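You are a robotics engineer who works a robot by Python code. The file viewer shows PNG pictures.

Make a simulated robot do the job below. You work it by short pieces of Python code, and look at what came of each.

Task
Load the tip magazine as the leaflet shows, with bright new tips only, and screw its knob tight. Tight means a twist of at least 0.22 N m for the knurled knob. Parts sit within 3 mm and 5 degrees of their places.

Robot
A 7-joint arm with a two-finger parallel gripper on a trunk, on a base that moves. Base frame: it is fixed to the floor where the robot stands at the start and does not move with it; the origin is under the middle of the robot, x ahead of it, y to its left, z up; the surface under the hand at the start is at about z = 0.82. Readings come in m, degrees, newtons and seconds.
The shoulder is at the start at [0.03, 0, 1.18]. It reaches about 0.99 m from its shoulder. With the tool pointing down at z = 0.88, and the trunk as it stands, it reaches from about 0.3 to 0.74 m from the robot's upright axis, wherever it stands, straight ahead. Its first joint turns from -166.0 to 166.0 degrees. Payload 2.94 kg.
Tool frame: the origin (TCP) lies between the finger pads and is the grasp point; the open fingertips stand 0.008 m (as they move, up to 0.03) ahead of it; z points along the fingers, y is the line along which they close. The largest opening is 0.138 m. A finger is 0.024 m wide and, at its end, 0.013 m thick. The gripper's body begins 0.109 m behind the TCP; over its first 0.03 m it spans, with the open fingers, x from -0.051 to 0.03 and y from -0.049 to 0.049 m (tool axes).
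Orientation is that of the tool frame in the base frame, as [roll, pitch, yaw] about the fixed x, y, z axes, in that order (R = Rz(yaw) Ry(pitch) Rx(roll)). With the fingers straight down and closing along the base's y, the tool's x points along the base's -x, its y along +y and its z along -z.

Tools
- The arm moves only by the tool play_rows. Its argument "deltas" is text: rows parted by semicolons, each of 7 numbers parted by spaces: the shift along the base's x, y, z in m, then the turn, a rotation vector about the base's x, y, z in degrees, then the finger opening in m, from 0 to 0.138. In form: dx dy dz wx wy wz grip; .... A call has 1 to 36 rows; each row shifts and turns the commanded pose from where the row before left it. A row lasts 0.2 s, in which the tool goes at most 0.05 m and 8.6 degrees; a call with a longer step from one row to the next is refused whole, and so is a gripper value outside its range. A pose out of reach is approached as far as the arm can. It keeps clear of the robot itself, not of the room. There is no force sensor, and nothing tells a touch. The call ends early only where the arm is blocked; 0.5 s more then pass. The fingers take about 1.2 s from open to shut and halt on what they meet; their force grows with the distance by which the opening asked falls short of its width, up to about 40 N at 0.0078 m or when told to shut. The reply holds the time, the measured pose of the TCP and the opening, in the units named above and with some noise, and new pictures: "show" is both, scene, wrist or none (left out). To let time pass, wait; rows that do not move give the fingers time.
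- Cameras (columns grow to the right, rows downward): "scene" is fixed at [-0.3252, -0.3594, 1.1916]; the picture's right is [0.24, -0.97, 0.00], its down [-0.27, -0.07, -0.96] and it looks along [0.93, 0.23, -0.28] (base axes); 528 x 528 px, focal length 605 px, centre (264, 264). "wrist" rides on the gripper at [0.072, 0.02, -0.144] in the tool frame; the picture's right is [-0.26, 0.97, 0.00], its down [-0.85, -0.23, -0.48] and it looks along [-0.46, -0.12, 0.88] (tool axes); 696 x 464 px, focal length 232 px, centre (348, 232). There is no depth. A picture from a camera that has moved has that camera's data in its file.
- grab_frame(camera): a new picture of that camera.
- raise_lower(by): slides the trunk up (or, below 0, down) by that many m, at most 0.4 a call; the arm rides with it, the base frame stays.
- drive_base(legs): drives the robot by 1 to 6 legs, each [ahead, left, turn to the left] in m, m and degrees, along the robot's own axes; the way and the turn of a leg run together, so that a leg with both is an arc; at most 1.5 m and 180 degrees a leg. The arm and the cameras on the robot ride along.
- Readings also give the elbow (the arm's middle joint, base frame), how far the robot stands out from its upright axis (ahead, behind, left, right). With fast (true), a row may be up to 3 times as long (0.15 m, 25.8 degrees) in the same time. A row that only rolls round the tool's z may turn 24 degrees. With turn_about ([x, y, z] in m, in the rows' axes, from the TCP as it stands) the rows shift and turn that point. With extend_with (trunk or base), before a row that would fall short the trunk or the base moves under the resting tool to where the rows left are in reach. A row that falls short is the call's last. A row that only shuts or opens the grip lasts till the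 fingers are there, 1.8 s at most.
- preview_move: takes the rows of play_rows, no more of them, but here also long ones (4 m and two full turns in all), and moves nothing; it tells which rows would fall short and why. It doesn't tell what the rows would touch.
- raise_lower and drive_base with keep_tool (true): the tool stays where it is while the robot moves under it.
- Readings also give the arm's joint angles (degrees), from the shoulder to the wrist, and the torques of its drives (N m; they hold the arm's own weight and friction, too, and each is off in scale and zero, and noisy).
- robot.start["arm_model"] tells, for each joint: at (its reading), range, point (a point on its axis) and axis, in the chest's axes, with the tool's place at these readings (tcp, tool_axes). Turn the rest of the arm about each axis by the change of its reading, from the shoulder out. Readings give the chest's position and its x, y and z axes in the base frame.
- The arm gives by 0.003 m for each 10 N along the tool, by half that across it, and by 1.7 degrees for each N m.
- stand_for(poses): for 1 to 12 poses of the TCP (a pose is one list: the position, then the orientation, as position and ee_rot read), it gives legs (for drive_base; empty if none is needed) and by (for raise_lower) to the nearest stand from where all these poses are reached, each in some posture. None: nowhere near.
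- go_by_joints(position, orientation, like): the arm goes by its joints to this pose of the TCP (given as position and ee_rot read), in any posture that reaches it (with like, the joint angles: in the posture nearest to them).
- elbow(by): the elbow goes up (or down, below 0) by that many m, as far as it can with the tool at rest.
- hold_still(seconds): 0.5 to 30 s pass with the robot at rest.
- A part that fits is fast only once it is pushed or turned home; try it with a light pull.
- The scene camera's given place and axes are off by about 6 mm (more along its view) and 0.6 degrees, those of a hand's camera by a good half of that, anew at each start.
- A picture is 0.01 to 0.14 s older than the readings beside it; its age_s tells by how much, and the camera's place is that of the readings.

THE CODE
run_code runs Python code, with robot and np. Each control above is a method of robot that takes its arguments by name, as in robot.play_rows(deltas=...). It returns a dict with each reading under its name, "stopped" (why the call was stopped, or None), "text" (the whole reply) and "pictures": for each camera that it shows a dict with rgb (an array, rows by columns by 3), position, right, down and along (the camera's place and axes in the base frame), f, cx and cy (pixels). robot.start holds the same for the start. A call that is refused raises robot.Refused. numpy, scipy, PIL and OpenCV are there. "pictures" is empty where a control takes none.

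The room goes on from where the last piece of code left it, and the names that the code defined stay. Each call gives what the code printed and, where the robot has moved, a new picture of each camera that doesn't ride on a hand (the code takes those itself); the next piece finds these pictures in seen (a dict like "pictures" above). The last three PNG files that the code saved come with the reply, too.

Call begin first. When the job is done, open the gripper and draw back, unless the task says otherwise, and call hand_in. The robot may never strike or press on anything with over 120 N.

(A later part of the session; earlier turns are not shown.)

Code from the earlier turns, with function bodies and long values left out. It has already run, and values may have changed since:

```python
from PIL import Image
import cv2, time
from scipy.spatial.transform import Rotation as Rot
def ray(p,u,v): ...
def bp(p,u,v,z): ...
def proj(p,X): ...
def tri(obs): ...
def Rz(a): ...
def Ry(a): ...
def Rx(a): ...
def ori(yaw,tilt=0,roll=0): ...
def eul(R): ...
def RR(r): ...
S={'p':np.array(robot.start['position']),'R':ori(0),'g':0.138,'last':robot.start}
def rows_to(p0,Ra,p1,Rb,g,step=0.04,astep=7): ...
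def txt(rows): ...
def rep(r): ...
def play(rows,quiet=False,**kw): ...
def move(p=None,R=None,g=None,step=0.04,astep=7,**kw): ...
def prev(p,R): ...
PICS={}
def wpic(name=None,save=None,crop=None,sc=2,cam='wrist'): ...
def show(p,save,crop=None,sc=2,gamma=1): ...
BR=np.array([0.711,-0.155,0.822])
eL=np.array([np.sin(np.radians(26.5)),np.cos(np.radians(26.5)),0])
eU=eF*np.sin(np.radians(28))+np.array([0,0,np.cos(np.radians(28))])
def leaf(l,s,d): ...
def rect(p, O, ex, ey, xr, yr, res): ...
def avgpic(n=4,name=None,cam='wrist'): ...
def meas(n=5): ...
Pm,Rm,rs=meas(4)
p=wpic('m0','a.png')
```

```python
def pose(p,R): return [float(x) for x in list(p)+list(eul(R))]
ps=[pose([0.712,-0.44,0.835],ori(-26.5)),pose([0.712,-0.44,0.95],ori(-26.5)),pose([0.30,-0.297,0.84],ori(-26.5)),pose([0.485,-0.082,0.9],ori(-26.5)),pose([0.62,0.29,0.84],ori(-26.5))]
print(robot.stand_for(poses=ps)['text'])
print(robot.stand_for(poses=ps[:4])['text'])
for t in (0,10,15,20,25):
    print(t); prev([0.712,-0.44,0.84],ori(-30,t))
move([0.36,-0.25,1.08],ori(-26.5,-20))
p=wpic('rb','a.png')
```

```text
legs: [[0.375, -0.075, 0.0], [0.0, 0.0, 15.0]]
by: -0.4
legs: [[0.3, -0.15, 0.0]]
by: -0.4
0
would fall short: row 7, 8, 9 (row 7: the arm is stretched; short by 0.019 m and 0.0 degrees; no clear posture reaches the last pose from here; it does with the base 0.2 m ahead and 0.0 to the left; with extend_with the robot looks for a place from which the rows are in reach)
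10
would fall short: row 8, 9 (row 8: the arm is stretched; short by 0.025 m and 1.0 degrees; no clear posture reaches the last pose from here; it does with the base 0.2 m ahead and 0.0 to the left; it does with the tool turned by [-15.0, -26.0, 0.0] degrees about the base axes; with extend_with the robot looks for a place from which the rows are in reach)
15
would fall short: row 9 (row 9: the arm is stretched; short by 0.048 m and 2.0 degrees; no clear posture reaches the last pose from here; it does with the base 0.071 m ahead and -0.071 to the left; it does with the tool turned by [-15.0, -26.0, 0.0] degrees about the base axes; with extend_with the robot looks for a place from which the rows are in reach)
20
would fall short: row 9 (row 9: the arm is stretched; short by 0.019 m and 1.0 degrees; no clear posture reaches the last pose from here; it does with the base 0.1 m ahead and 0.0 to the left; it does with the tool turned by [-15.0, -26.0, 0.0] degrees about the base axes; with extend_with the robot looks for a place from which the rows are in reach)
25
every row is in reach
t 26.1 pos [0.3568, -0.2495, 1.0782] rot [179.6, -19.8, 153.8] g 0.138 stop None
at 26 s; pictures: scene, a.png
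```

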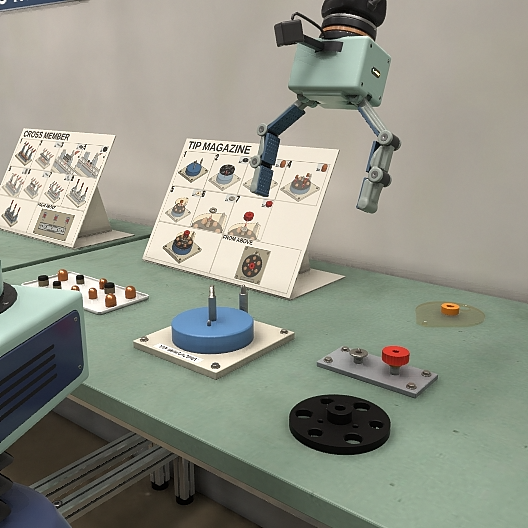

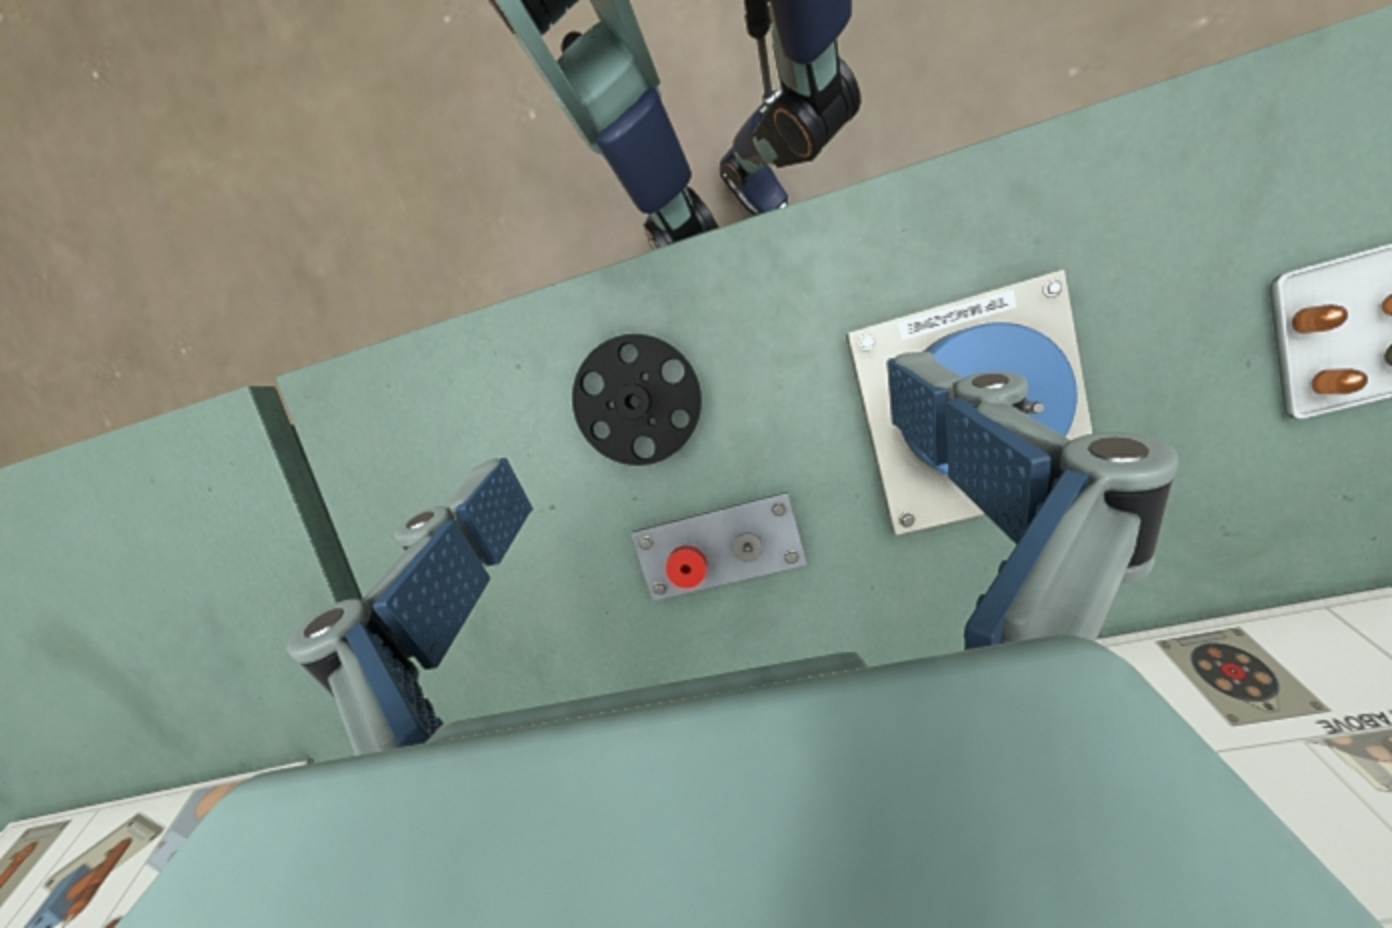

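```python
prev([0.25,-0.40,1.0],ori(-56.5,-40))
r=move([0.25,-0.40,1.0],ori(-56.5,-40)); print(r['text'])
p=wpic('rb2','a.png')
```

```text
every row is in reach
t 27.8 pos [0.2497, -0.4005, 0.9966] rot [179.7, -40.0, 123.6] g 0.138 stop None
time_s: 27.8
position: [0.2497, -0.4005, 0.9966]
ee_rot: [179.7, -40.0, 123.6]
gripper_width: 0.138
joint angles: [41.0, 60.7, -37.2, 66.1, 21.6, 101.6, -20.5]
joint torques: [-0.04, -24.11, -3.2, -5.73, -0.64, 1.38, -0.16]
elbow: [0.2638, -0.2312, 1.3335]
joints allow a turn about the tool's z of: [210.0, -200.0]
trunk travel left (down, up): [-0.4, 0.054]
robot x, y, heading: [-0.0005, 0.0003, 0.2]
stands out: [0.395, 0.283, 0.283, 0.604]
chest position: [0.0003, -0.0001, 1.1801]
chest axes: [[1.0, 0.0001, -0.0001], [-0.0001, 1.0, 0.0], [0.0001, 0.0, 1.0]]
at 28 s; pictures: scene, a.png
```

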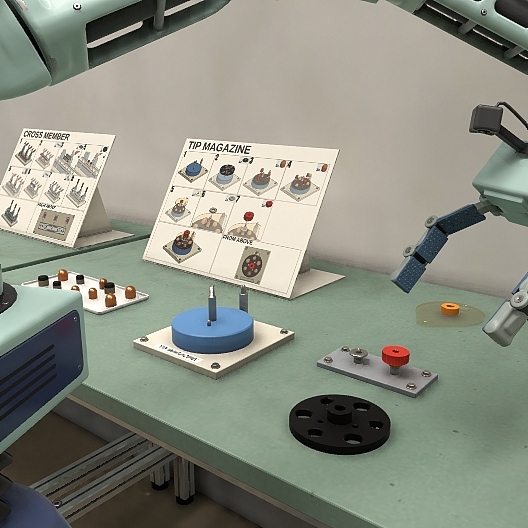

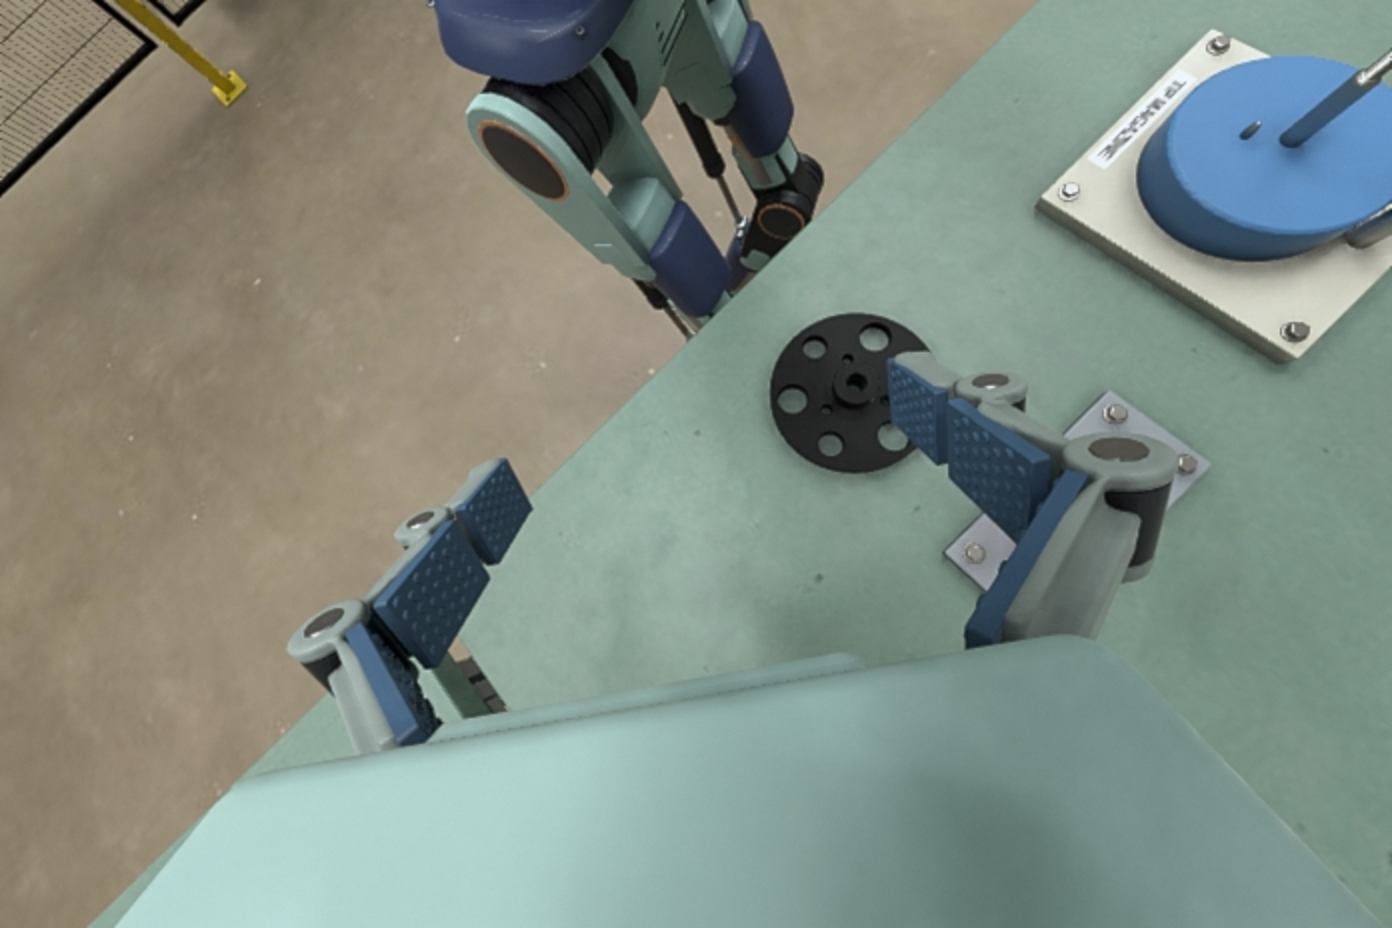

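```python
move([0.40,-0.25,1.05],ori(-26.5,0))
r=move([0.50,-0.085,1.0],ori(-26.5,0))
def err(r): return np.round((np.array(r['position'])-S['p'])*1000,1), np.round(Rot.from_matrix(RR(r)@S['R'].T).as_rotvec(degrees=True),2)
print(err(r))
for i in range(3):
    r=play([[0,0,0,0,0,0,0.138]]*2,quiet=True);print('zero',err(r),r['time_s'])
for d in [(0.002,0,0),(0.002,0,0),(-0.002,0,0),(-0.002,0,0),(0,0.002,0),(0,-0.002,0),(0,0,-0.002),(0,0,-0.002),(0,0,0.002),(0,0,0.002),(0.02,0,0),(-0.02,0,0),(0,0.02,0),(0,-0.02,0),(0,0,0.02),(0,0,-0.02)]:
    r=move(S['p']+d,quiet=True);e=err(r); r=robot.hold_still(seconds=0.5); print(d,e,err(r),r['time_s'])
```

```text
t 29.9 pos [0.4025, -0.2497, 1.0462] rot [179.9, -0.1, 153.7] g 0.138 stop None
t 31.3 pos [0.5012, -0.0849, 0.9978] rot [-179.9, -0.1, 153.5] g 0.138 stop None
(array([ 1.2,  0.1, -2.2]), array([-0.04,  0.13,  0.  ]))
zero (array([ 0.9, -0.1, -2. ]), array([ 0.09, -0.04,  0.1 ])) 31.7
zero (array([ 0.8, -0.3, -2. ]), array([ 0.09, -0.04,  0.1 ])) 32.2
zero (array([ 0.8, -0.3, -2. ]), array([ 0.09, -0.04,  0.1 ])) 32.7
(0.002, 0, 0) (array([ 1.9, -1. , -3.4]), array([ 0.09, -0.04,  0.1 ])) (array([ 2. , -0.9, -3.5]), array([ 0.09, -0.04,  0.1 ])) 33.9
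(0.002, 0, 0) (array([ 2.3, -1.6, -3. ]), array([ 0.09, -0.04,  0.1 ])) (array([ 2.2, -1.5, -2.8]), array([ 0.09, -0.04,  0.1 ])) 34.8
(-0.002, 0, 0) (array([ 2.8,  0.3, -3.3]), array([ 0.09, -0.04,  0.1 ])) (array([ 2.8,  0.3, -3.3]), array([ 0.09, -0.04,  0.1 ])) 36.0
(-0.002, 0, 0) (array([ 1.1, -0.5, -3.5]), array([ 0.18, -0.09,  0.1 ])) (array([ 1.3, -0.5, -3.6]), array([ 0.09, -0.04,  0.1 ])) 36.9
(0, 0.002, 0) (array([ 2.1, -0.7, -1.6]), array([ 0.09, -0.04,  0.1 ])) (array([ 2. , -0.5, -1.6]), array([ 0.09, -0.04,  0.1 ])) 37.9
(0, -0.002, 0) (array([ 1.6, -0.5, -2.9]), array([ 0.18, -0.09,  0.1 ])) (array([ 1.5, -0.5, -2.8]), array([ 0.09, -0.04,  0.1 ])) 38.9
(0, 0, -0.002) (array([ 2. , -0.2, -3. ]), array([ 0.09, -0.04,  0.1 ])) (array([ 1.9, -0.2, -2.9]), array([ 0.09, -0.04,  0.1 ])) 39.9
(0, 0, -0.002) (array([ 1.8,  0.1, -1.8]), array([ 0.09, -0.04,  0.1 ])) (array([ 0.4,  0.2, -2.5]), array([ 0.09, -0.04,  0.1 ])) 40.8
(0, 0, 0.002) (array([ 0.7, -1. , -2.3]), array([ 0.09, -0.04,  0.1 ])) (array([ 0.7, -1.2, -2.3]), array([ 0.09, -0.04,  0.1 ])) 42.0
(0, 0, 0.002) (array([ 0.9,  0.4, -2.5]), array([ 0.09, -0.04,  0.1 ])) (array([ 1.1,  0.4, -2.5]), array([ 0.09, -0.04,  0.1 ])) 42.9
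(0.02, 0, 0) (array([-0.3,  0.9, -3.2]), array([ 0.13,  0.04, -0.  ])) (array([-0.1,  1.1, -3.4]), array([ 0.09, -0.04,  0.1 ])) 44.1
(-0.02, 0, 0) (array([ 0.5,  0.4, -4.1]), array([ 0.13, -0.18,  0.1 ])) (array([ 0.6,  0.4, -3.8]), array([ 0.09, -0.04,  0.1 ])) 45.2
(0, 0.02, 0) (array([ 0.9, -1.8, -4. ]), array([0.04, 0.09, 0.1 ])) (array([ 0.9, -1.4, -3.9]), array([ 0.18, -0.09,  0.1 ])) 46.4
(0, -0.02, 0) (array([ 2.6, -1.2, -2.5]), array([ 0.27, -0.13,  0.1 ])) (array([ 1.7, -1.4, -2.4]), array([ 0.18, -0.09,  0.1 ])) 47.6
(0, 0, 0.02) (array([ 3.8, -2.3, -2. ]), array([ 0.27, -0.13,  0.1 ])) (array([ 3.5, -2.5, -1.8]), array([ 0.18, -0.09,  0.1 ])) 48.7
(0, 0, -0.02) (array([-0.1,  0.1, -1.3]), array([ 0.18, -0.09,  0.1 ])) (array([ 0.1,  0.3, -1.2]), array([ 0.18, -0.09,  0.1 ])) 49.8
at 50 s; pictures: scene
```

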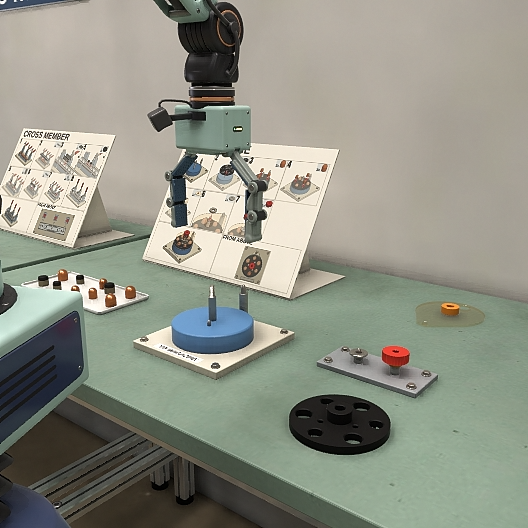

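```python
V={}
def snap(name,n=3,settle=0.5):
    r=robot.hold_still(seconds=settle); S['last']=r
    q=avgpic(n); q['cp']=S['p'].copy(); q['cR']=S['R'].copy(); q['rp']=np.array(r['position']); q['rR']=RR(r); q['j']=r['joint angles']; q['g']=r['gripper_width']; q['chest']=(r['chest position'],r['chest axes']); q['tq']=r['joint torques']
    V[name]=q; return q
C0=np.array([0.485,-0.082,0])
def vpose(yaw,tilt,z,fw=0.02,lat=0):
    return C0+Rz(yaw)@np.array([fw,lat,0])+[0,0,z], ori(yaw,tilt)
views=[(-26.5,0,0.96,0.03,0),(-26.5,0,1.05,0.03,0),(-26.5,25,0.96,0.04,0),(-26.5,-25,0.96,0.0,0),(20,0,0.96,0.04,0),(65,0,0.96,0.03,0),(65,25,0.96,0.04,0),(110,0,0.97,0.03,0),(-70,0,0.96,0.03,0),(-115,0,0.96,0.03,0),(-115,25,0.96,0.04,0),(-160,0,0.97,0.03,0),(-70,0,1.0,0.05,0.06),(-26.5,0,0.97,0.06,-0.06)]
ims=[]
for i,v in enumerate(views):
    P,R=vpose(*v)
    # keep yaw path continuous
    if i>0 and abs(v[0]-views[i-1][0])>100:
        move(*vpose((v[0]+views[i-1][0])/2,0,0.98),quiet=True)
    r=move(P,R,quiet=True)
    q=snap('c%d'%i); print(i,err(S['last']),q['j'],r['stopped'])
    ims.append(q['rgb'][0:340,130:566])
ims+= [np.zeros_like(ims[0])]*(16-len(ims))
Image.fromarray(np.vstack([np.hstack(ims[k*4:k*4+4]) for k in range(4)])).save('a.png')
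```

```text
0 (array([-0.8, -2.3, -2. ]), array([ 0.18, -0.09,  0.1 ])) [-9.4, 36.2, -27.3, 103.6, 22.5, 45.6, -2.9] None
1 (array([ 0.1, -1.8, -3.6]), array([ 0.18, -0.09,  0.1 ])) [-13.5, 28.6, -32.5, 99.8, 18.0, 56.8, 0.6] None
2 (array([-1. , -2.1, -3.9]), array([-0. ,  0. ,  0.2])) [-14.2, 28.0, -24.8, 124.6, 24.1, 6.5, -2.6] None
3 (array([-0.5, -0.7, -2. ]), array([-0.09, -0.18,  0.1 ])) [-2.3, 48.7, -24.2, 84.1, 22.0, 77.0, -1.9] None
4 (array([ 0.4,  0.5, -1.8]), array([0.09, 0.03, 0.1 ])) [-3.9, 35.2, -15.4, 101.8, 12.5, 44.7, -37.8] None
5 (array([-0.8,  0. , -1.3]), array([ 0.4 , -0.08,  0.  ])) [3.9, 30.9, -3.7, 108.0, 3.4, 41.1, -74.5] None
6 (array([ 1.3,  0.6, -4.8]), array([ 0.22, -0.  ,  0.04])) [30.7, 32.8, 13.8, 112.4, 30.2, 37.0, -108.9] None
7 (array([ 2.1,  0.3, -2.7]), array([ 0.38, -0.18, -0.2 ])) [12.8, 27.6, 7.0, 112.1, -4.5, 40.5, -113.1] None
8 (array([-0.2,  1. , -1.3]), array([0.09, 0.03, 0.1 ])) [-13.1, 36.5, -34.2, 106.2, 27.9, 46.0, 34.2] None
9 (array([-0.3,  0.1, -2.3]), array([0.13, 0.05, 0.3 ])) [-22.2, 37.9, -46.1, 111.1, 37.1, 47.2, 70.4] None
10 (array([-1.6, -0.3, -0.8]), array([-0.13, -0.04,  0.14])) [-39.7, 51.7, -57.3, 105.0, 22.5, 51.7, 91.7] None
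11 (array([-0.6, -0.1, -2.3]), array([-0.09, -0.03,  0.1 ])) [-33.9, 41.0, -58.9, 114.9, 46.0, 51.2, 109.5] None
12 (array([-2.4, -0. , -1.5]), array([-0.22,  0.03, -0.2 ])) [-14.6, 41.2, -37.9, 91.2, 28.4, 57.5, 38.1] None
13 (array([-0.3,  0.3, -1.9]), array([ 0.  , -0.22,  0.1 ])) [-1.1, 36.9, -26.6, 99.7, 21.2, 48.2, -8.8] None
at 85 s; pictures: scene, a.png
```

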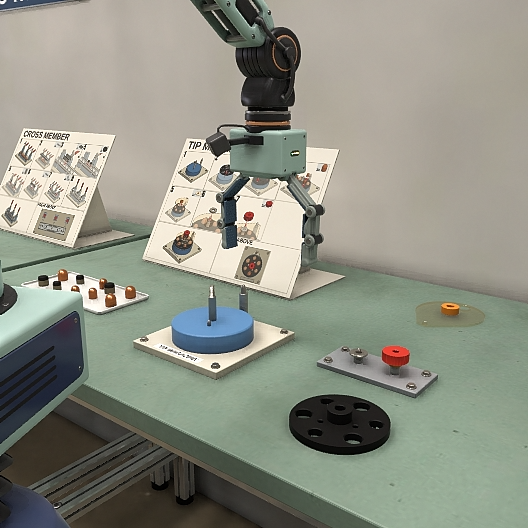

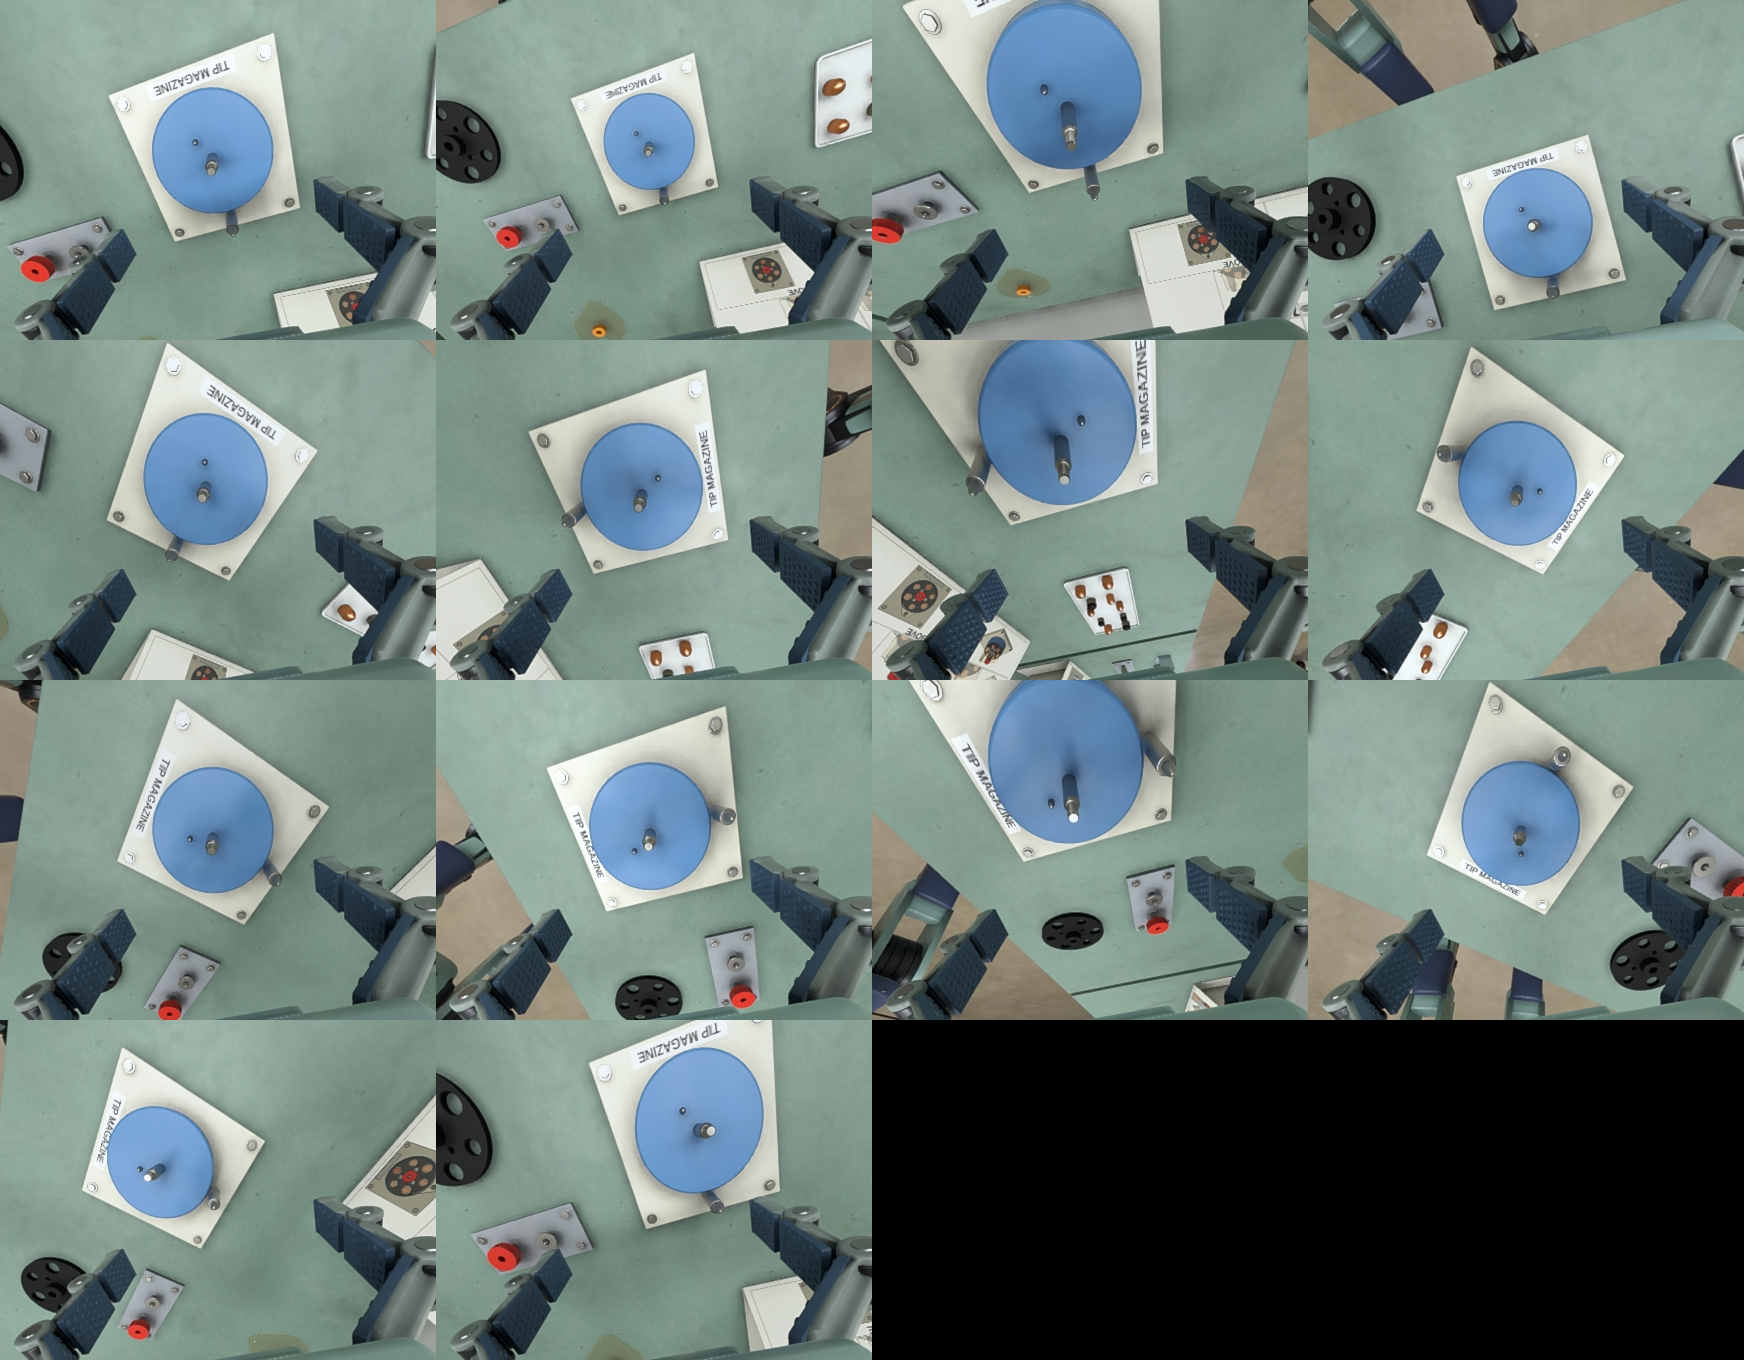

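```python
from scipy.optimize import least_squares
from scipy.ndimage import map_coordinates, gaussian_filter
# nominal extrinsic
Es=[];ts=[]
for k,q in V.items():
    Rc=np.stack([q['right'],q['down'],q['along']],1); Es.append(q['rR'].T@Rc); ts.append(q['rR'].T@(q['position']-q['rp']))
E0=Rot.from_matrix(Es).mean().as_matrix(); t0=np.mean(ts,0); print(E0,t0,np.std(ts,0))
def mz(x,y,ox,oy): return (x-ox+130,y-oy)
cs={'FR':[('c0',mz(109,96,0,0)),('c5',mz(728,540,436,340)),('c9',mz(547,768,436,680))],
'FL':[('c0',mz(274,33,0,0)),('c5',mz(706,370,436,340)),('c9',mz(607,910,436,680))],
'BL':[('c0',mz(300,207,0,0)),('c5',mz(529,432,436,340)),('c9',mz(743,877,436,680))],
'BR':[('c0',mz(175,241,0,0)),('c5',mz(594,573,436,340)),('c9',mz(726,706,436,680))]}
for k,o in cs.items():
    print(k,[bp(V[n],*uv,0.83) for n,uv in o])
```

```text
[[-0.2625 -0.8486 -0.4593]
 [ 0.9649 -0.2306 -0.1255]
 [ 0.0006 -0.4761  0.8794]] [ 0.0726  0.0199 -0.1448] [0.0008 0.001  0.0007]
FR [array([ 0.3737, -0.1245,  0.83  ]), array([0.4458, 0.0264, 0.83  ]), array([0.4474, 0.0304, 0.83  ])]
FL [array([0.444 , 0.0294, 0.83  ]), array([ 0.3748, -0.1275,  0.83  ]), array([ 0.3777, -0.1221,  0.83  ])]
BL [array([ 0.6065, -0.0449,  0.83  ]), array([ 0.538 , -0.2022,  0.83  ]), array([ 0.5402, -0.1979,  0.83  ])]
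BR [array([ 0.5358, -0.1992,  0.83  ]), array([ 0.608 , -0.0491,  0.83  ]), array([ 0.6104, -0.0442,  0.83  ])]
at 85 s; pictures: none, as the robot has not moved
```

```python
CAL={'E':E0.copy(),'t':np.array([0.072,0.02,-0.144]),'f':232.1}
def rv(v): return Rot.from_rotvec(v).as_matrix()
def camof(P,R,E=None,t=None,f=None):
    E=CAL['E'] if E is None else E; t=CAL['t'] if t is None else t; f=CAL['f'] if f is None else f
    Rc=R@E
    return {'position':P+R@t,'right':Rc[:,0],'down':Rc[:,1],'along':Rc[:,2],'f':f,'cx':348.,'cy':232.}
def samp(img,uv):
    return np.stack([map_coordinates(img[...,c],[uv[...,1]-0.5,uv[...,0]-0.5],order=1,mode='nearest') for c in range(img.shape[2])],-1)
def fimg(q):
    if 'fl' not in q: q['fl']=q['rgb'].astype(np.float32)
    return q['fl']
def find_edges(q,uv,nrm,w=4,thr=8,wts=None,pol=0):
    s=np.arange(-w-1.5,w+1.51,0.25)
    prof=samp(fimg(q),uv[:,None,:]+s[None,:,None]*nrm[:,None,:])
    prof=gaussian_filter(prof,(0,2.0,0),mode='nearest')
    g=np.gradient(prof,0.25,axis=1)
    if wts is None: m=np.linalg.norm(g,axis=2)
    else:
        m=g@np.array(wts); m=np.abs(m) if pol==0 else m*pol
    m[:,:5]=m[:,:5]*0.999
    inner=(np.abs(s)<=w)
    mm=np.where(inner[None],m,-1e9); k=mm.argmax(1); i=np.arange(len(k))
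    a,b,c=m[i,k-1],m[i,k],m[i,k+1]
    den=(a-2*b+c); off=np.where(np.abs(den)>1e-9,0.5*(a-c)/np.where(np.abs(den)>1e-9,den,1),0)
    d=s[k]+np.clip(off,-1,1)*0.25
    ok=(b>thr)&(b>=a)&(b>=c)&(uv[:,0]>4)&(uv[:,0]<692)&(uv[:,1]>3)&(uv[:,1]<460)
    return uv+d[:,None]*nrm,ok
# gripper mask for open fingers
GM=np.zeros((464,696),np.uint8)
for poly in ([(0,464),(55,460),(120,385),(175,372),(140,320),(150,298),(185,290),(195,256),(225,246),(238,226),(256,225),(270,255),(250,290),(220,340),(226,358),(428,322),(480,322),(492,280),(500,268),(465,236),(440,212),(440,174),(468,172),(480,184),(512,183),(520,205),(535,214),(585,214),(594,232),(580,290),(560,318),(696,455),(696,464)],):
    cv2.fillPoly(GM,[np.array(poly,np.int32)],1)
GM=cv2.dilate(GM,np.ones((9,9),np.uint8))
def free(uv,M=None):
    M=GM if M is None else M
    return M[np.clip(uv[:,1].astype(int),0,463),np.clip(uv[:,0].astype(int),0,695)]==0
# model: plate cx,cy,yaw,hx,hy,zp ; drum x,y,r,z
M0=np.array([0.492,-0.0855,-24.7,0.09,0.085,0.831,0.487,-0.083,0.0615,0.858])
def magpts(M):
    # returns pts, tangent, outward normal, kind
    Rr=Rz(M[2]); c=np.array([M[0],M[1],M[5]]); pts=[];tan=[];out=[];kind=[]
    for ax,sg in ((0,1),(0,-1),(1,1),(1,-1)):
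        n=Rr[:,ax]*sg; t=Rr[:,1-ax]
        for s in np.linspace(-0.93,0.93,24):
            pts.append(c+n*M[3+ax]+t*s*M[4-ax]);tan.append(t);out.append(n);kind.append(0)
    for a in np.linspace(0,2*np.pi,60,endpoint=False):
        n=np.array([np.cos(a),np.sin(a),0]);pts.append(np.array([M[6],M[7],M[9]])+n*M[8]);tan.append(np.array([-n[1],n[0],0]));out.append(n);kind.append(1)
    return np.array(pts),np.array(tan),np.array(out),np.array(kind)
def mag_obs(q,cam,M,w=4,mask=None,drum=True):
    X,T,N,K=magpts(M); uv=proj(cam,X); tv=proj(cam,X+T*1e-4)-uv; tv/=np.linalg.norm(tv,axis=1)[:,None]; nr=np.stack([tv[:,1],-tv[:,0]],1)
    vis=((cam['position']-X)*N).sum(1)<-0.004
    # plate points hidden by the drum
    o=cam['position']; Y=o+(X-o)*((M[9]+(0 if drum else 0.012)-o[2])/(X[:,2]-o[2]))[:,None]
    vis&=(K==1)|(np.linalg.norm(Y[:,:2]-M[6:8],axis=1)>M[8]+0.004)
    if not drum: vis&=(K==0)
    e,ok=find_edges(q,uv,nr,w); ok&=vis&free(uv,mask)
    return np.where(ok)[0],e[ok],nr[ok]
names=['c%d'%i for i in range(14)]
def unpack(x):
    E=E0@rv(x[0:3]); t=np.array([0.072,0.02,-0.144])+x[3:6]; f=232.1+x[6]; M=M0+x[7:17]
    cams=[camof(V[n]['cp']+x[17+6*i:20+6*i],rv(x[20+6*i:23+6*i])@V[n]['cR'],E,t,f) for i,n in enumerate(names)]
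    return E,t,f,M,cams
x=np.zeros(17+6*len(names))
for it,w in enumerate([7,4,2.5,2]):
    E,t,f,M,cams=unpack(x); obs=[mag_obs(V[n],c,M,w) for n,c in zip(names,cams)]
    def res(x,only=False):
        E,t,f,M,cams=unpack(x); X=magpts(M)[0]; rs=[]
        for c,(idx,e,nr) in zip(cams,obs): rs.append(((proj(c,X[idx])-e)*nr).sum(1))
        rs=np.concatenate(rs)
        if only: return rs
        rs=rs/0.3; rs=np.sign(rs)*np.sqrt(2*np.log1p(rs**2/2))
        pv=x[17:].reshape(-1,6)
        return np.concatenate([rs,x[0:3]/0.008,x[3:6]/0.004,[x[6]/0.3],(pv[:,:3]/0.0006).ravel(),(pv[:,3:]/0.002).ravel()])
    sol=least_squares(res,x,x_scale=np.r_[[1e-3]*6,1,[1e-3]*2,0.1,[1e-3]*7,[1e-3]*(6*len(names))],max_nfev=15); x=sol.x
    rr=res(x,True); print(w,len(rr),np.median(np.abs(rr)),rr.std())
E,t,f,M,cams=unpack(x)
print('drot',np.degrees(x[:3]),'t',t,'f',f,'M',M)
cov=np.linalg.inv(sol.jac.T@sol.jac); print(np.sqrt(np.diag(cov))[:17]*1000)
for i,n in enumerate(names): print(n,np.round(x[17+6*i:20+6*i]*1000,1),np.round(np.degrees(x[20+6*i:23+6*i]),2),'read',np.round((V[n]['rp']-V[n]['cp'])*1000,1),np.round(Rot.from_matrix(V[n]['rR']@V[n]['cR'].T).as_rotvec(degrees=True),2))
```

```text
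7 1983 0.07804920776988578 1.3691565250515187
4 1991 0.0777473846419793 0.5746196414524999
2.5 1988 0.07620214992659913 0.32749876455778815
2 1987 0.07565575803535082 0.2951533647405701
drot [ 0.0629 -0.1968  0.0408] t [ 0.07    0.0193 -0.1455] f 232.0477940108034 M [  0.4922  -0.0861 -24.8434   0.0905   0.0854   0.8317   0.4877  -0.084
   0.0624   0.8584]
[  0.8162   1.5094   2.1812   0.3433   0.2866   0.9148 202.4123   0.1935
   0.1937 146.1955   0.4214   0.3974   1.093    0.187    0.1872   0.2904
   1.001 ]
c0 [-0.7 -1.3  0.5] [0.03 0.05 0.03] read [-0.8 -2.3 -2. ] [ 0.18 -0.09  0.1 ]
c1 [-0.2 -0.1 -1.1] [0.04 0.   0.02] read [ 0.1 -1.8 -3.6] [ 0.18 -0.09  0.1 ]
c2 [-0.6 -0.5 -2.7] [ 0.    0.1  -0.02] read [-1.  -2.1 -3.9] [-0.   0.   0.2]
c3 [0.4 0.2 0.1] [-0.   -0.03  0.02] read [-0.5 -0.7 -2. ] [-0.09 -0.18  0.1 ]
c4 [ 0.6  0.3 -0. ] [-0.05  0.08 -0.04] read [ 0.4  0.5 -1.8] [0.09 0.03 0.1 ]
c5 [-1.   1.2  0.5] [ 0.22  0.01 -0.06] read [-0.8  0.  -1.3] [ 0.4  -0.08  0.  ]
c6 [ 0.7  0.7 -1.6] [0.14 0.06 0.01] read [ 1.3  0.6 -4.8] [ 0.22 -0.    0.04]
c7 [ 0.7  0.1 -0.1] [ 0.17 -0.1  -0.09] read [ 2.1  0.3 -2.7] [ 0.38 -0.18 -0.2 ]
c8 [0.5 0.3 0.6] [ 0.16  0.08 -0.01] read [-0.2  1.  -1.3] [0.09 0.03 0.1 ]
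c9 [-0.  -0.7  1.4] [0.05 0.04 0.13] read [-0.3  0.1 -2.3] [0.13 0.05 0.3 ]
c10 [ 0.4 -0.3  1.4] [-0.04  0.03  0.08] read [-1.6 -0.3 -0.8] [-0.13 -0.04  0.14]
c11 [ 0.  -0.5  0.1] [-0.02 -0.08 -0.03] read [-0.6 -0.1 -2.3] [-0.09 -0.03  0.1 ]
c12 [-0.1  0.5  0.6] [-0.02  0.06 -0.12] read [-2.4 -0.  -1.5] [-0.22  0.03 -0.2 ]
c13 [-0.7 -0.   0.2] [ 0.02 -0.05  0.1 ] read [-0.3  0.3 -1.9] [ 0.   -0.22  0.1 ]
at 85 s; pictures: none, as the robot has not moved
```

```python
CAL.update(E=E,t=t,f=232.1); MAG=M.copy()
for n,c in zip(names,cams): V[n]['cam']=c
def locate(q,drum=True,mask=None,ws=(5,2.5,2),verbose=True):
    x=np.zeros(6); P0=q['cp']+0.4*(q['rp']-q['cp']-np.array([0,0,-0.0023]))
    for w in ws:
        c=camof(P0+x[:3],rv(x[3:])@q['cR']); idx,e,nr=mag_obs(q,c,MAG,w,mask,drum); X=magpts(MAG)[0][idx]
        def res(x,only=False):
            rs=((proj(camof(P0+x[:3],rv(x[3:])@q['cR']),X)-e)*nr).sum(1)
            if only: return rs
            rs=rs/0.3; rs=np.sign(rs)*np.sqrt(2*np.log1p(rs**2/2))
            return np.concatenate([rs,x[:3]/0.0015,x[3:]/0.002])
        x=least_squares(res,x,x_scale=1e-3).x
    q['P']=P0+x[:3]; q['R']=rv(x[3:])@q['cR']; q['cam']=camof(q['P'],q['R'])
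    if verbose: print('loc n',len(idx),'med',np.round(np.median(np.abs(res(x,True))),3) if len(idx) else None,'dP',np.round((q['P']-q['cp'])*1000,2),'dR',np.round(np.degrees(x[3:]),2),'read',np.round((q['rp']-q['cp'])*1000,1))
    return q['cam']
def nocal(q):
    q['P']=q['cp']+0.5*(q['rp']-q['cp']-np.array([0,0,-0.0023])); q['R']=rv(0.5*Rot.from_matrix(q['rR']@q['cR'].T).as_rotvec())@q['cR']; q['cam']=camof(q['P'],q['R']); return q['cam']
move([0.50,-0.085,1.0],ori(-26.5,0))
ims=[];sims=[]
for g in (0.06,0.04,0.03,0.02,0.012,0.0):
    r=play([[0,0,0,0,0,0,g]],quiet=True); q=snap('g%d'%round(g*1000)); print(g,q['g'])
    ims.append(q['rgb'][130:340,230:480]); q['scene']=avgpic(3,cam='scene'); sims.append(q['scene']['rgb'][140:280,160:290])
def mosaic(ims,nc,sc,fn):
    ims=list(ims)+[np.zeros_like(ims[0])]*((-len(ims))%nc)
    a=np.vstack([np.hstack(ims[k:k+nc]) for k in range(0,len(ims),nc)])
    Image.fromarray(a).resize((int(a.shape[1]*sc),int(a.shape[0]*sc)),Image.BICUBIC).save(fn)
mosaic(ims,3,2,'a.png');mosaic(sims,3,4,'b.png')
```

```text
t 85.6 pos [0.4965, -0.0863, 0.9946] rot [-180.0, 0.3, 153.6] g 0.138 stop None
0.06 0.0602
0.04 0.0401
0.03 0.0299
0.02 0.0202
0.012 0.012
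0.0 0.0
at 93 s; pictures: scene, a.png, b.png
```

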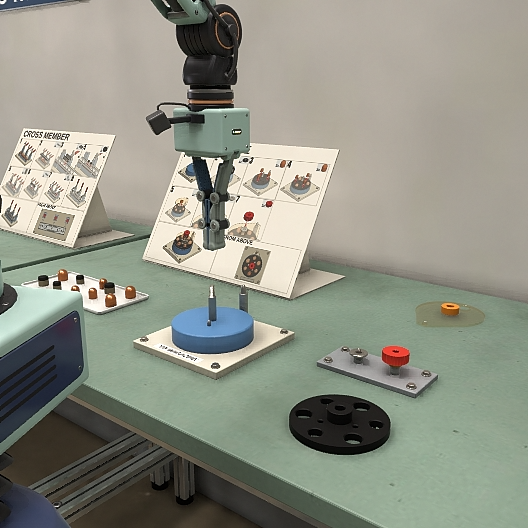

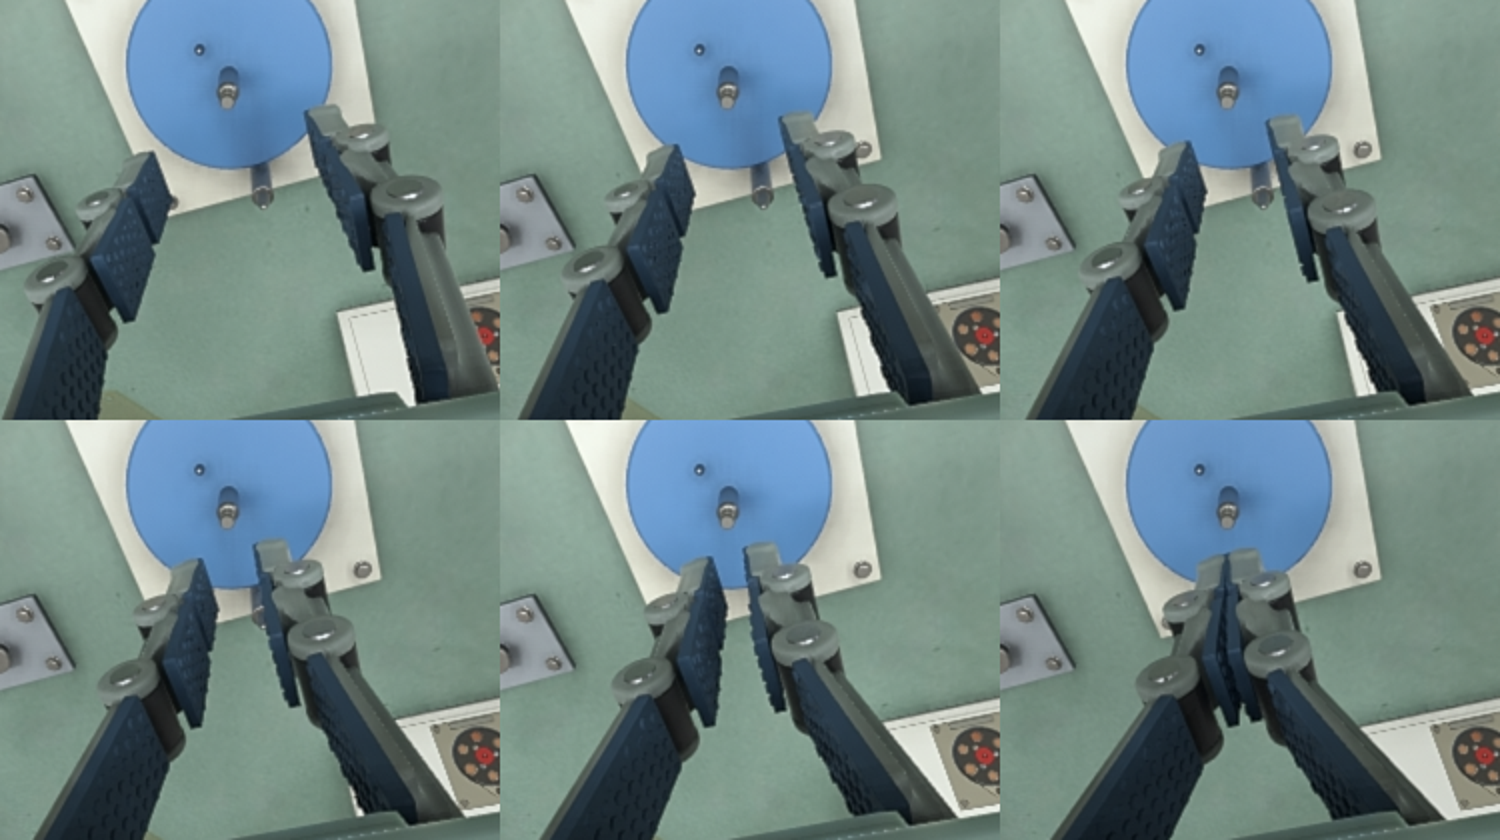

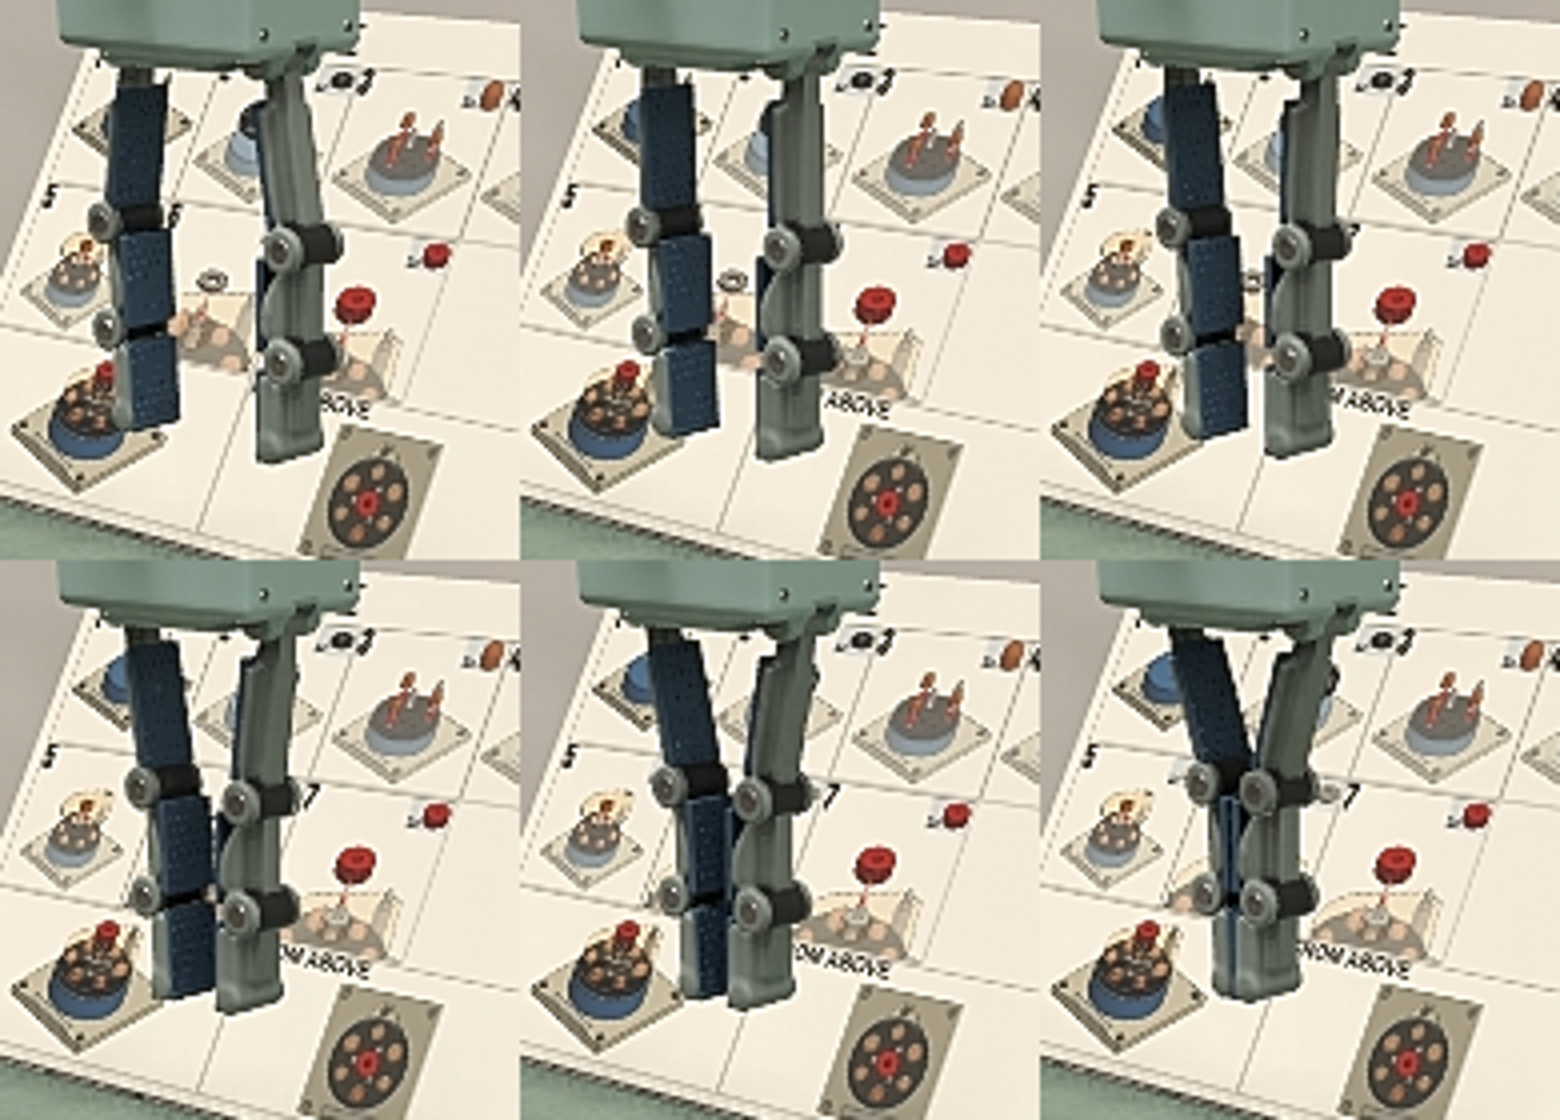

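```python
def crop(q,u,v,hw,hh,sc,gamma=1,grid=True):
    u0=int(round(u-hw));v0=int(round(v-hh))
    a=np.pad(q['rgb'],((300,300),(300,300),(0,0)))[v0+300:v0+300+2*hh,u0+300:u0+300+2*hw]
    if gamma!=1: a=(255*(a/255.)**gamma).astype(np.uint8)
    a=np.array(Image.fromarray(a).resize((2*hw*sc,2*hh*sc),Image.BICUBIC))
    if grid:
        for uu in range((u0//10+1)*10,u0+2*hw,10):
            X=(uu-u0)*sc; cv2.line(a,(X,0),(X,8),(255,255,0),1)
            if sc>=6 or uu%20==0: cv2.putText(a,str(uu),(X-12,20),0,0.38,(255,0,0),1)
        for vv in range((v0//10+1)*10,v0+2*hh,10):
            Y=(vv-v0)*sc; cv2.line(a,(0,Y),(8,Y),(255,255,0),1)
            if sc>=6 or vv%20==0: cv2.putText(a,str(vv),(10,Y+4),0,0.38,(255,0,0),1)
    return a,(u0,v0,sc)
def draw(a,o,uv,col=(255,255,0),closed=True,dots=False):
    pts=((np.array(uv).reshape(-1,2)-[o[0],o[1]])*o[2]-0.5)
    if dots:
        for p_ in pts: cv2.circle(a,tuple(int(z) for z in (p_*16).round()),20,col,-1,cv2.LINE_AA,4)
    else: cv2.polylines(a,[(pts*16).round().astype(np.int32)],closed,col,1,cv2.LINE_AA,4)
TC=lambda: camof(np.zeros(3),np.eye(3))
def tipcorners(g,zt):
    return np.array([[[0.012,s*g/2,zt-0.03],[0.012,s*g/2,zt],[-0.012,s*g/2,zt],[-0.012,s*g/2,zt-0.03]] for s in (-1,1)])
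ims=[]
for n,g,zt in (('g60',0.06,0.029),('g40',0.04,0.03),('g20',0.02,0.029),('g0',0,0.026)):
    a,o=crop(V[n],346,212,55,40,7,0.7)
    for c in tipcorners(g,zt): draw(a,o,proj(TC(),c),dots=True)
    ims.append(a)
mosaic(ims,2,1,'a.png')
```

```text
at 93 s; pictures: a.png
```

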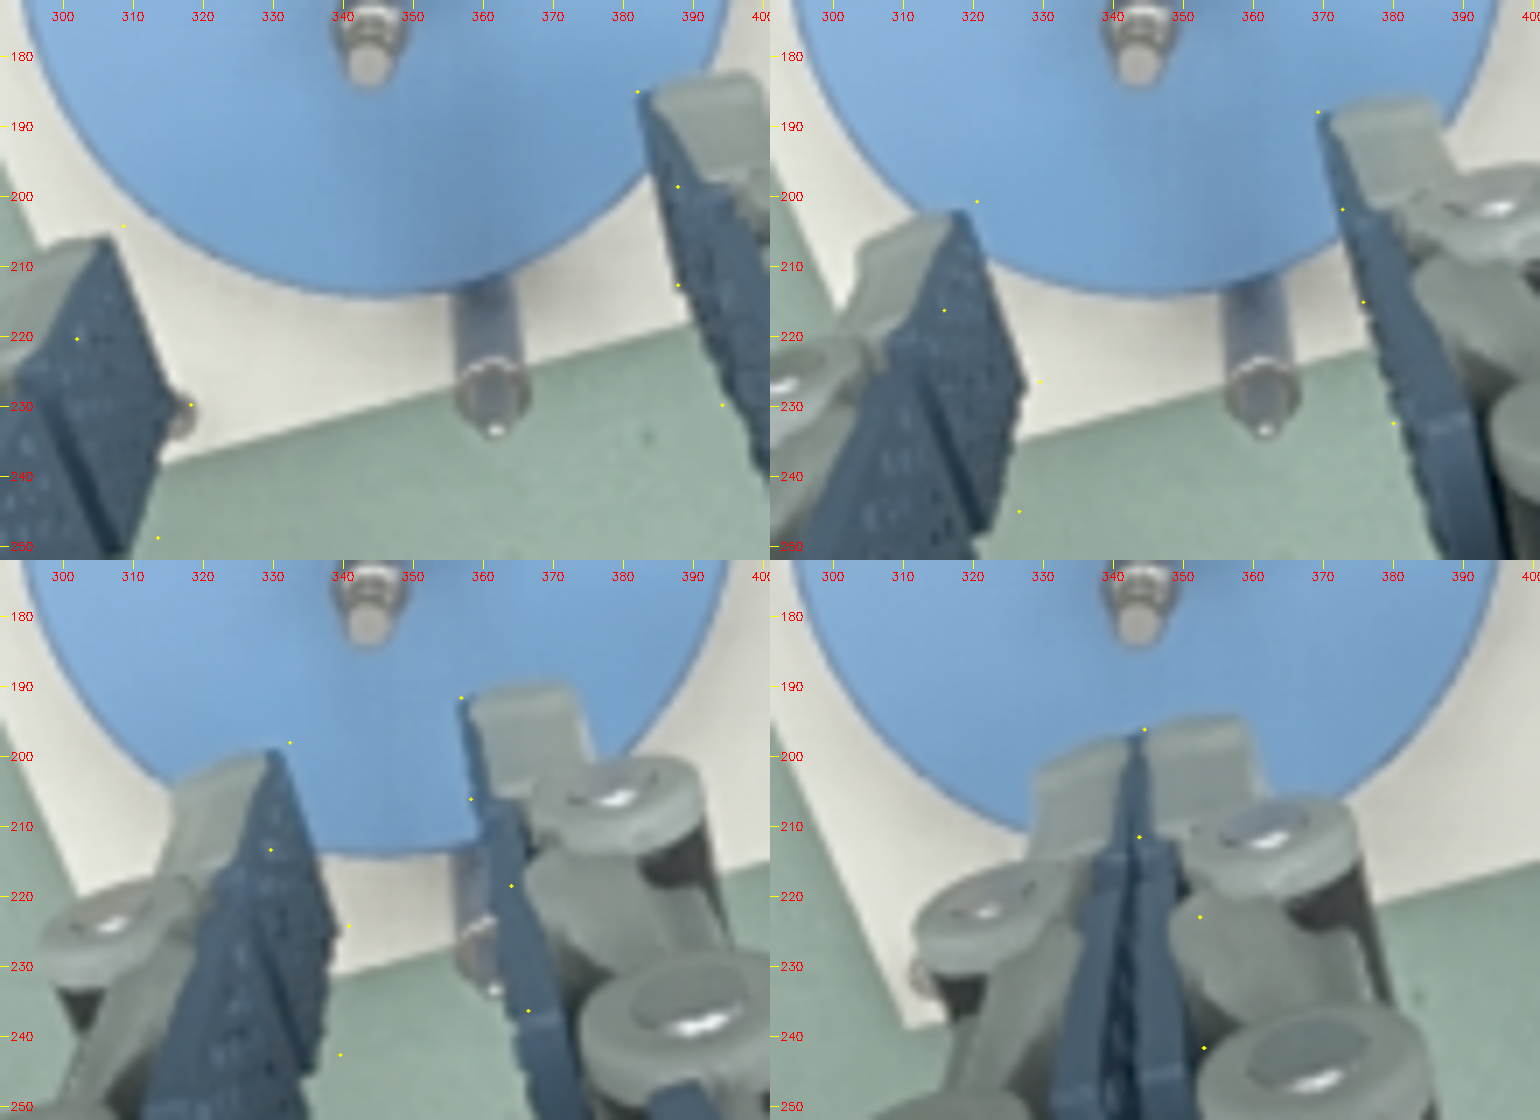

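```python
play([[0,0,0,0,0,0,0.138]],quiet=True)
C=np.array([MAG[6],MAG[7],0]); YM=MAG[2]
def vp(c,yaw,tilt,z,fw=0.02,lat=0): return np.array([c[0],c[1],0])+Rz(yaw)@np.array([fw,lat,0])+[0,0,z], ori(yaw,tilt)
move(*vp(C,40,20,1.0,0.0),quiet=True)
r=move(*vp(C,55,55,0.955,0.03)); q=snap('ms1'); print(q['j']); locate(q)
a,o=crop(q,348,170,170,150,4); Image.fromarray(a).save('a.png')
```

```text
t 98.2 pos [0.5048, -0.0614, 0.9524] rot [-179.6, 55.0, -124.5] g 0.1381 stop None
[50.5, 43.9, 18.5, 117.0, 66.8, 46.8, -150.7]
loc n 76 med 0.176 dP [-0.8  -1.09 -1.03] dR [-0.32 -0.03  0.1 ] read [-0.3 -2.  -2.7]
at 99 s; pictures: scene, a.png
```

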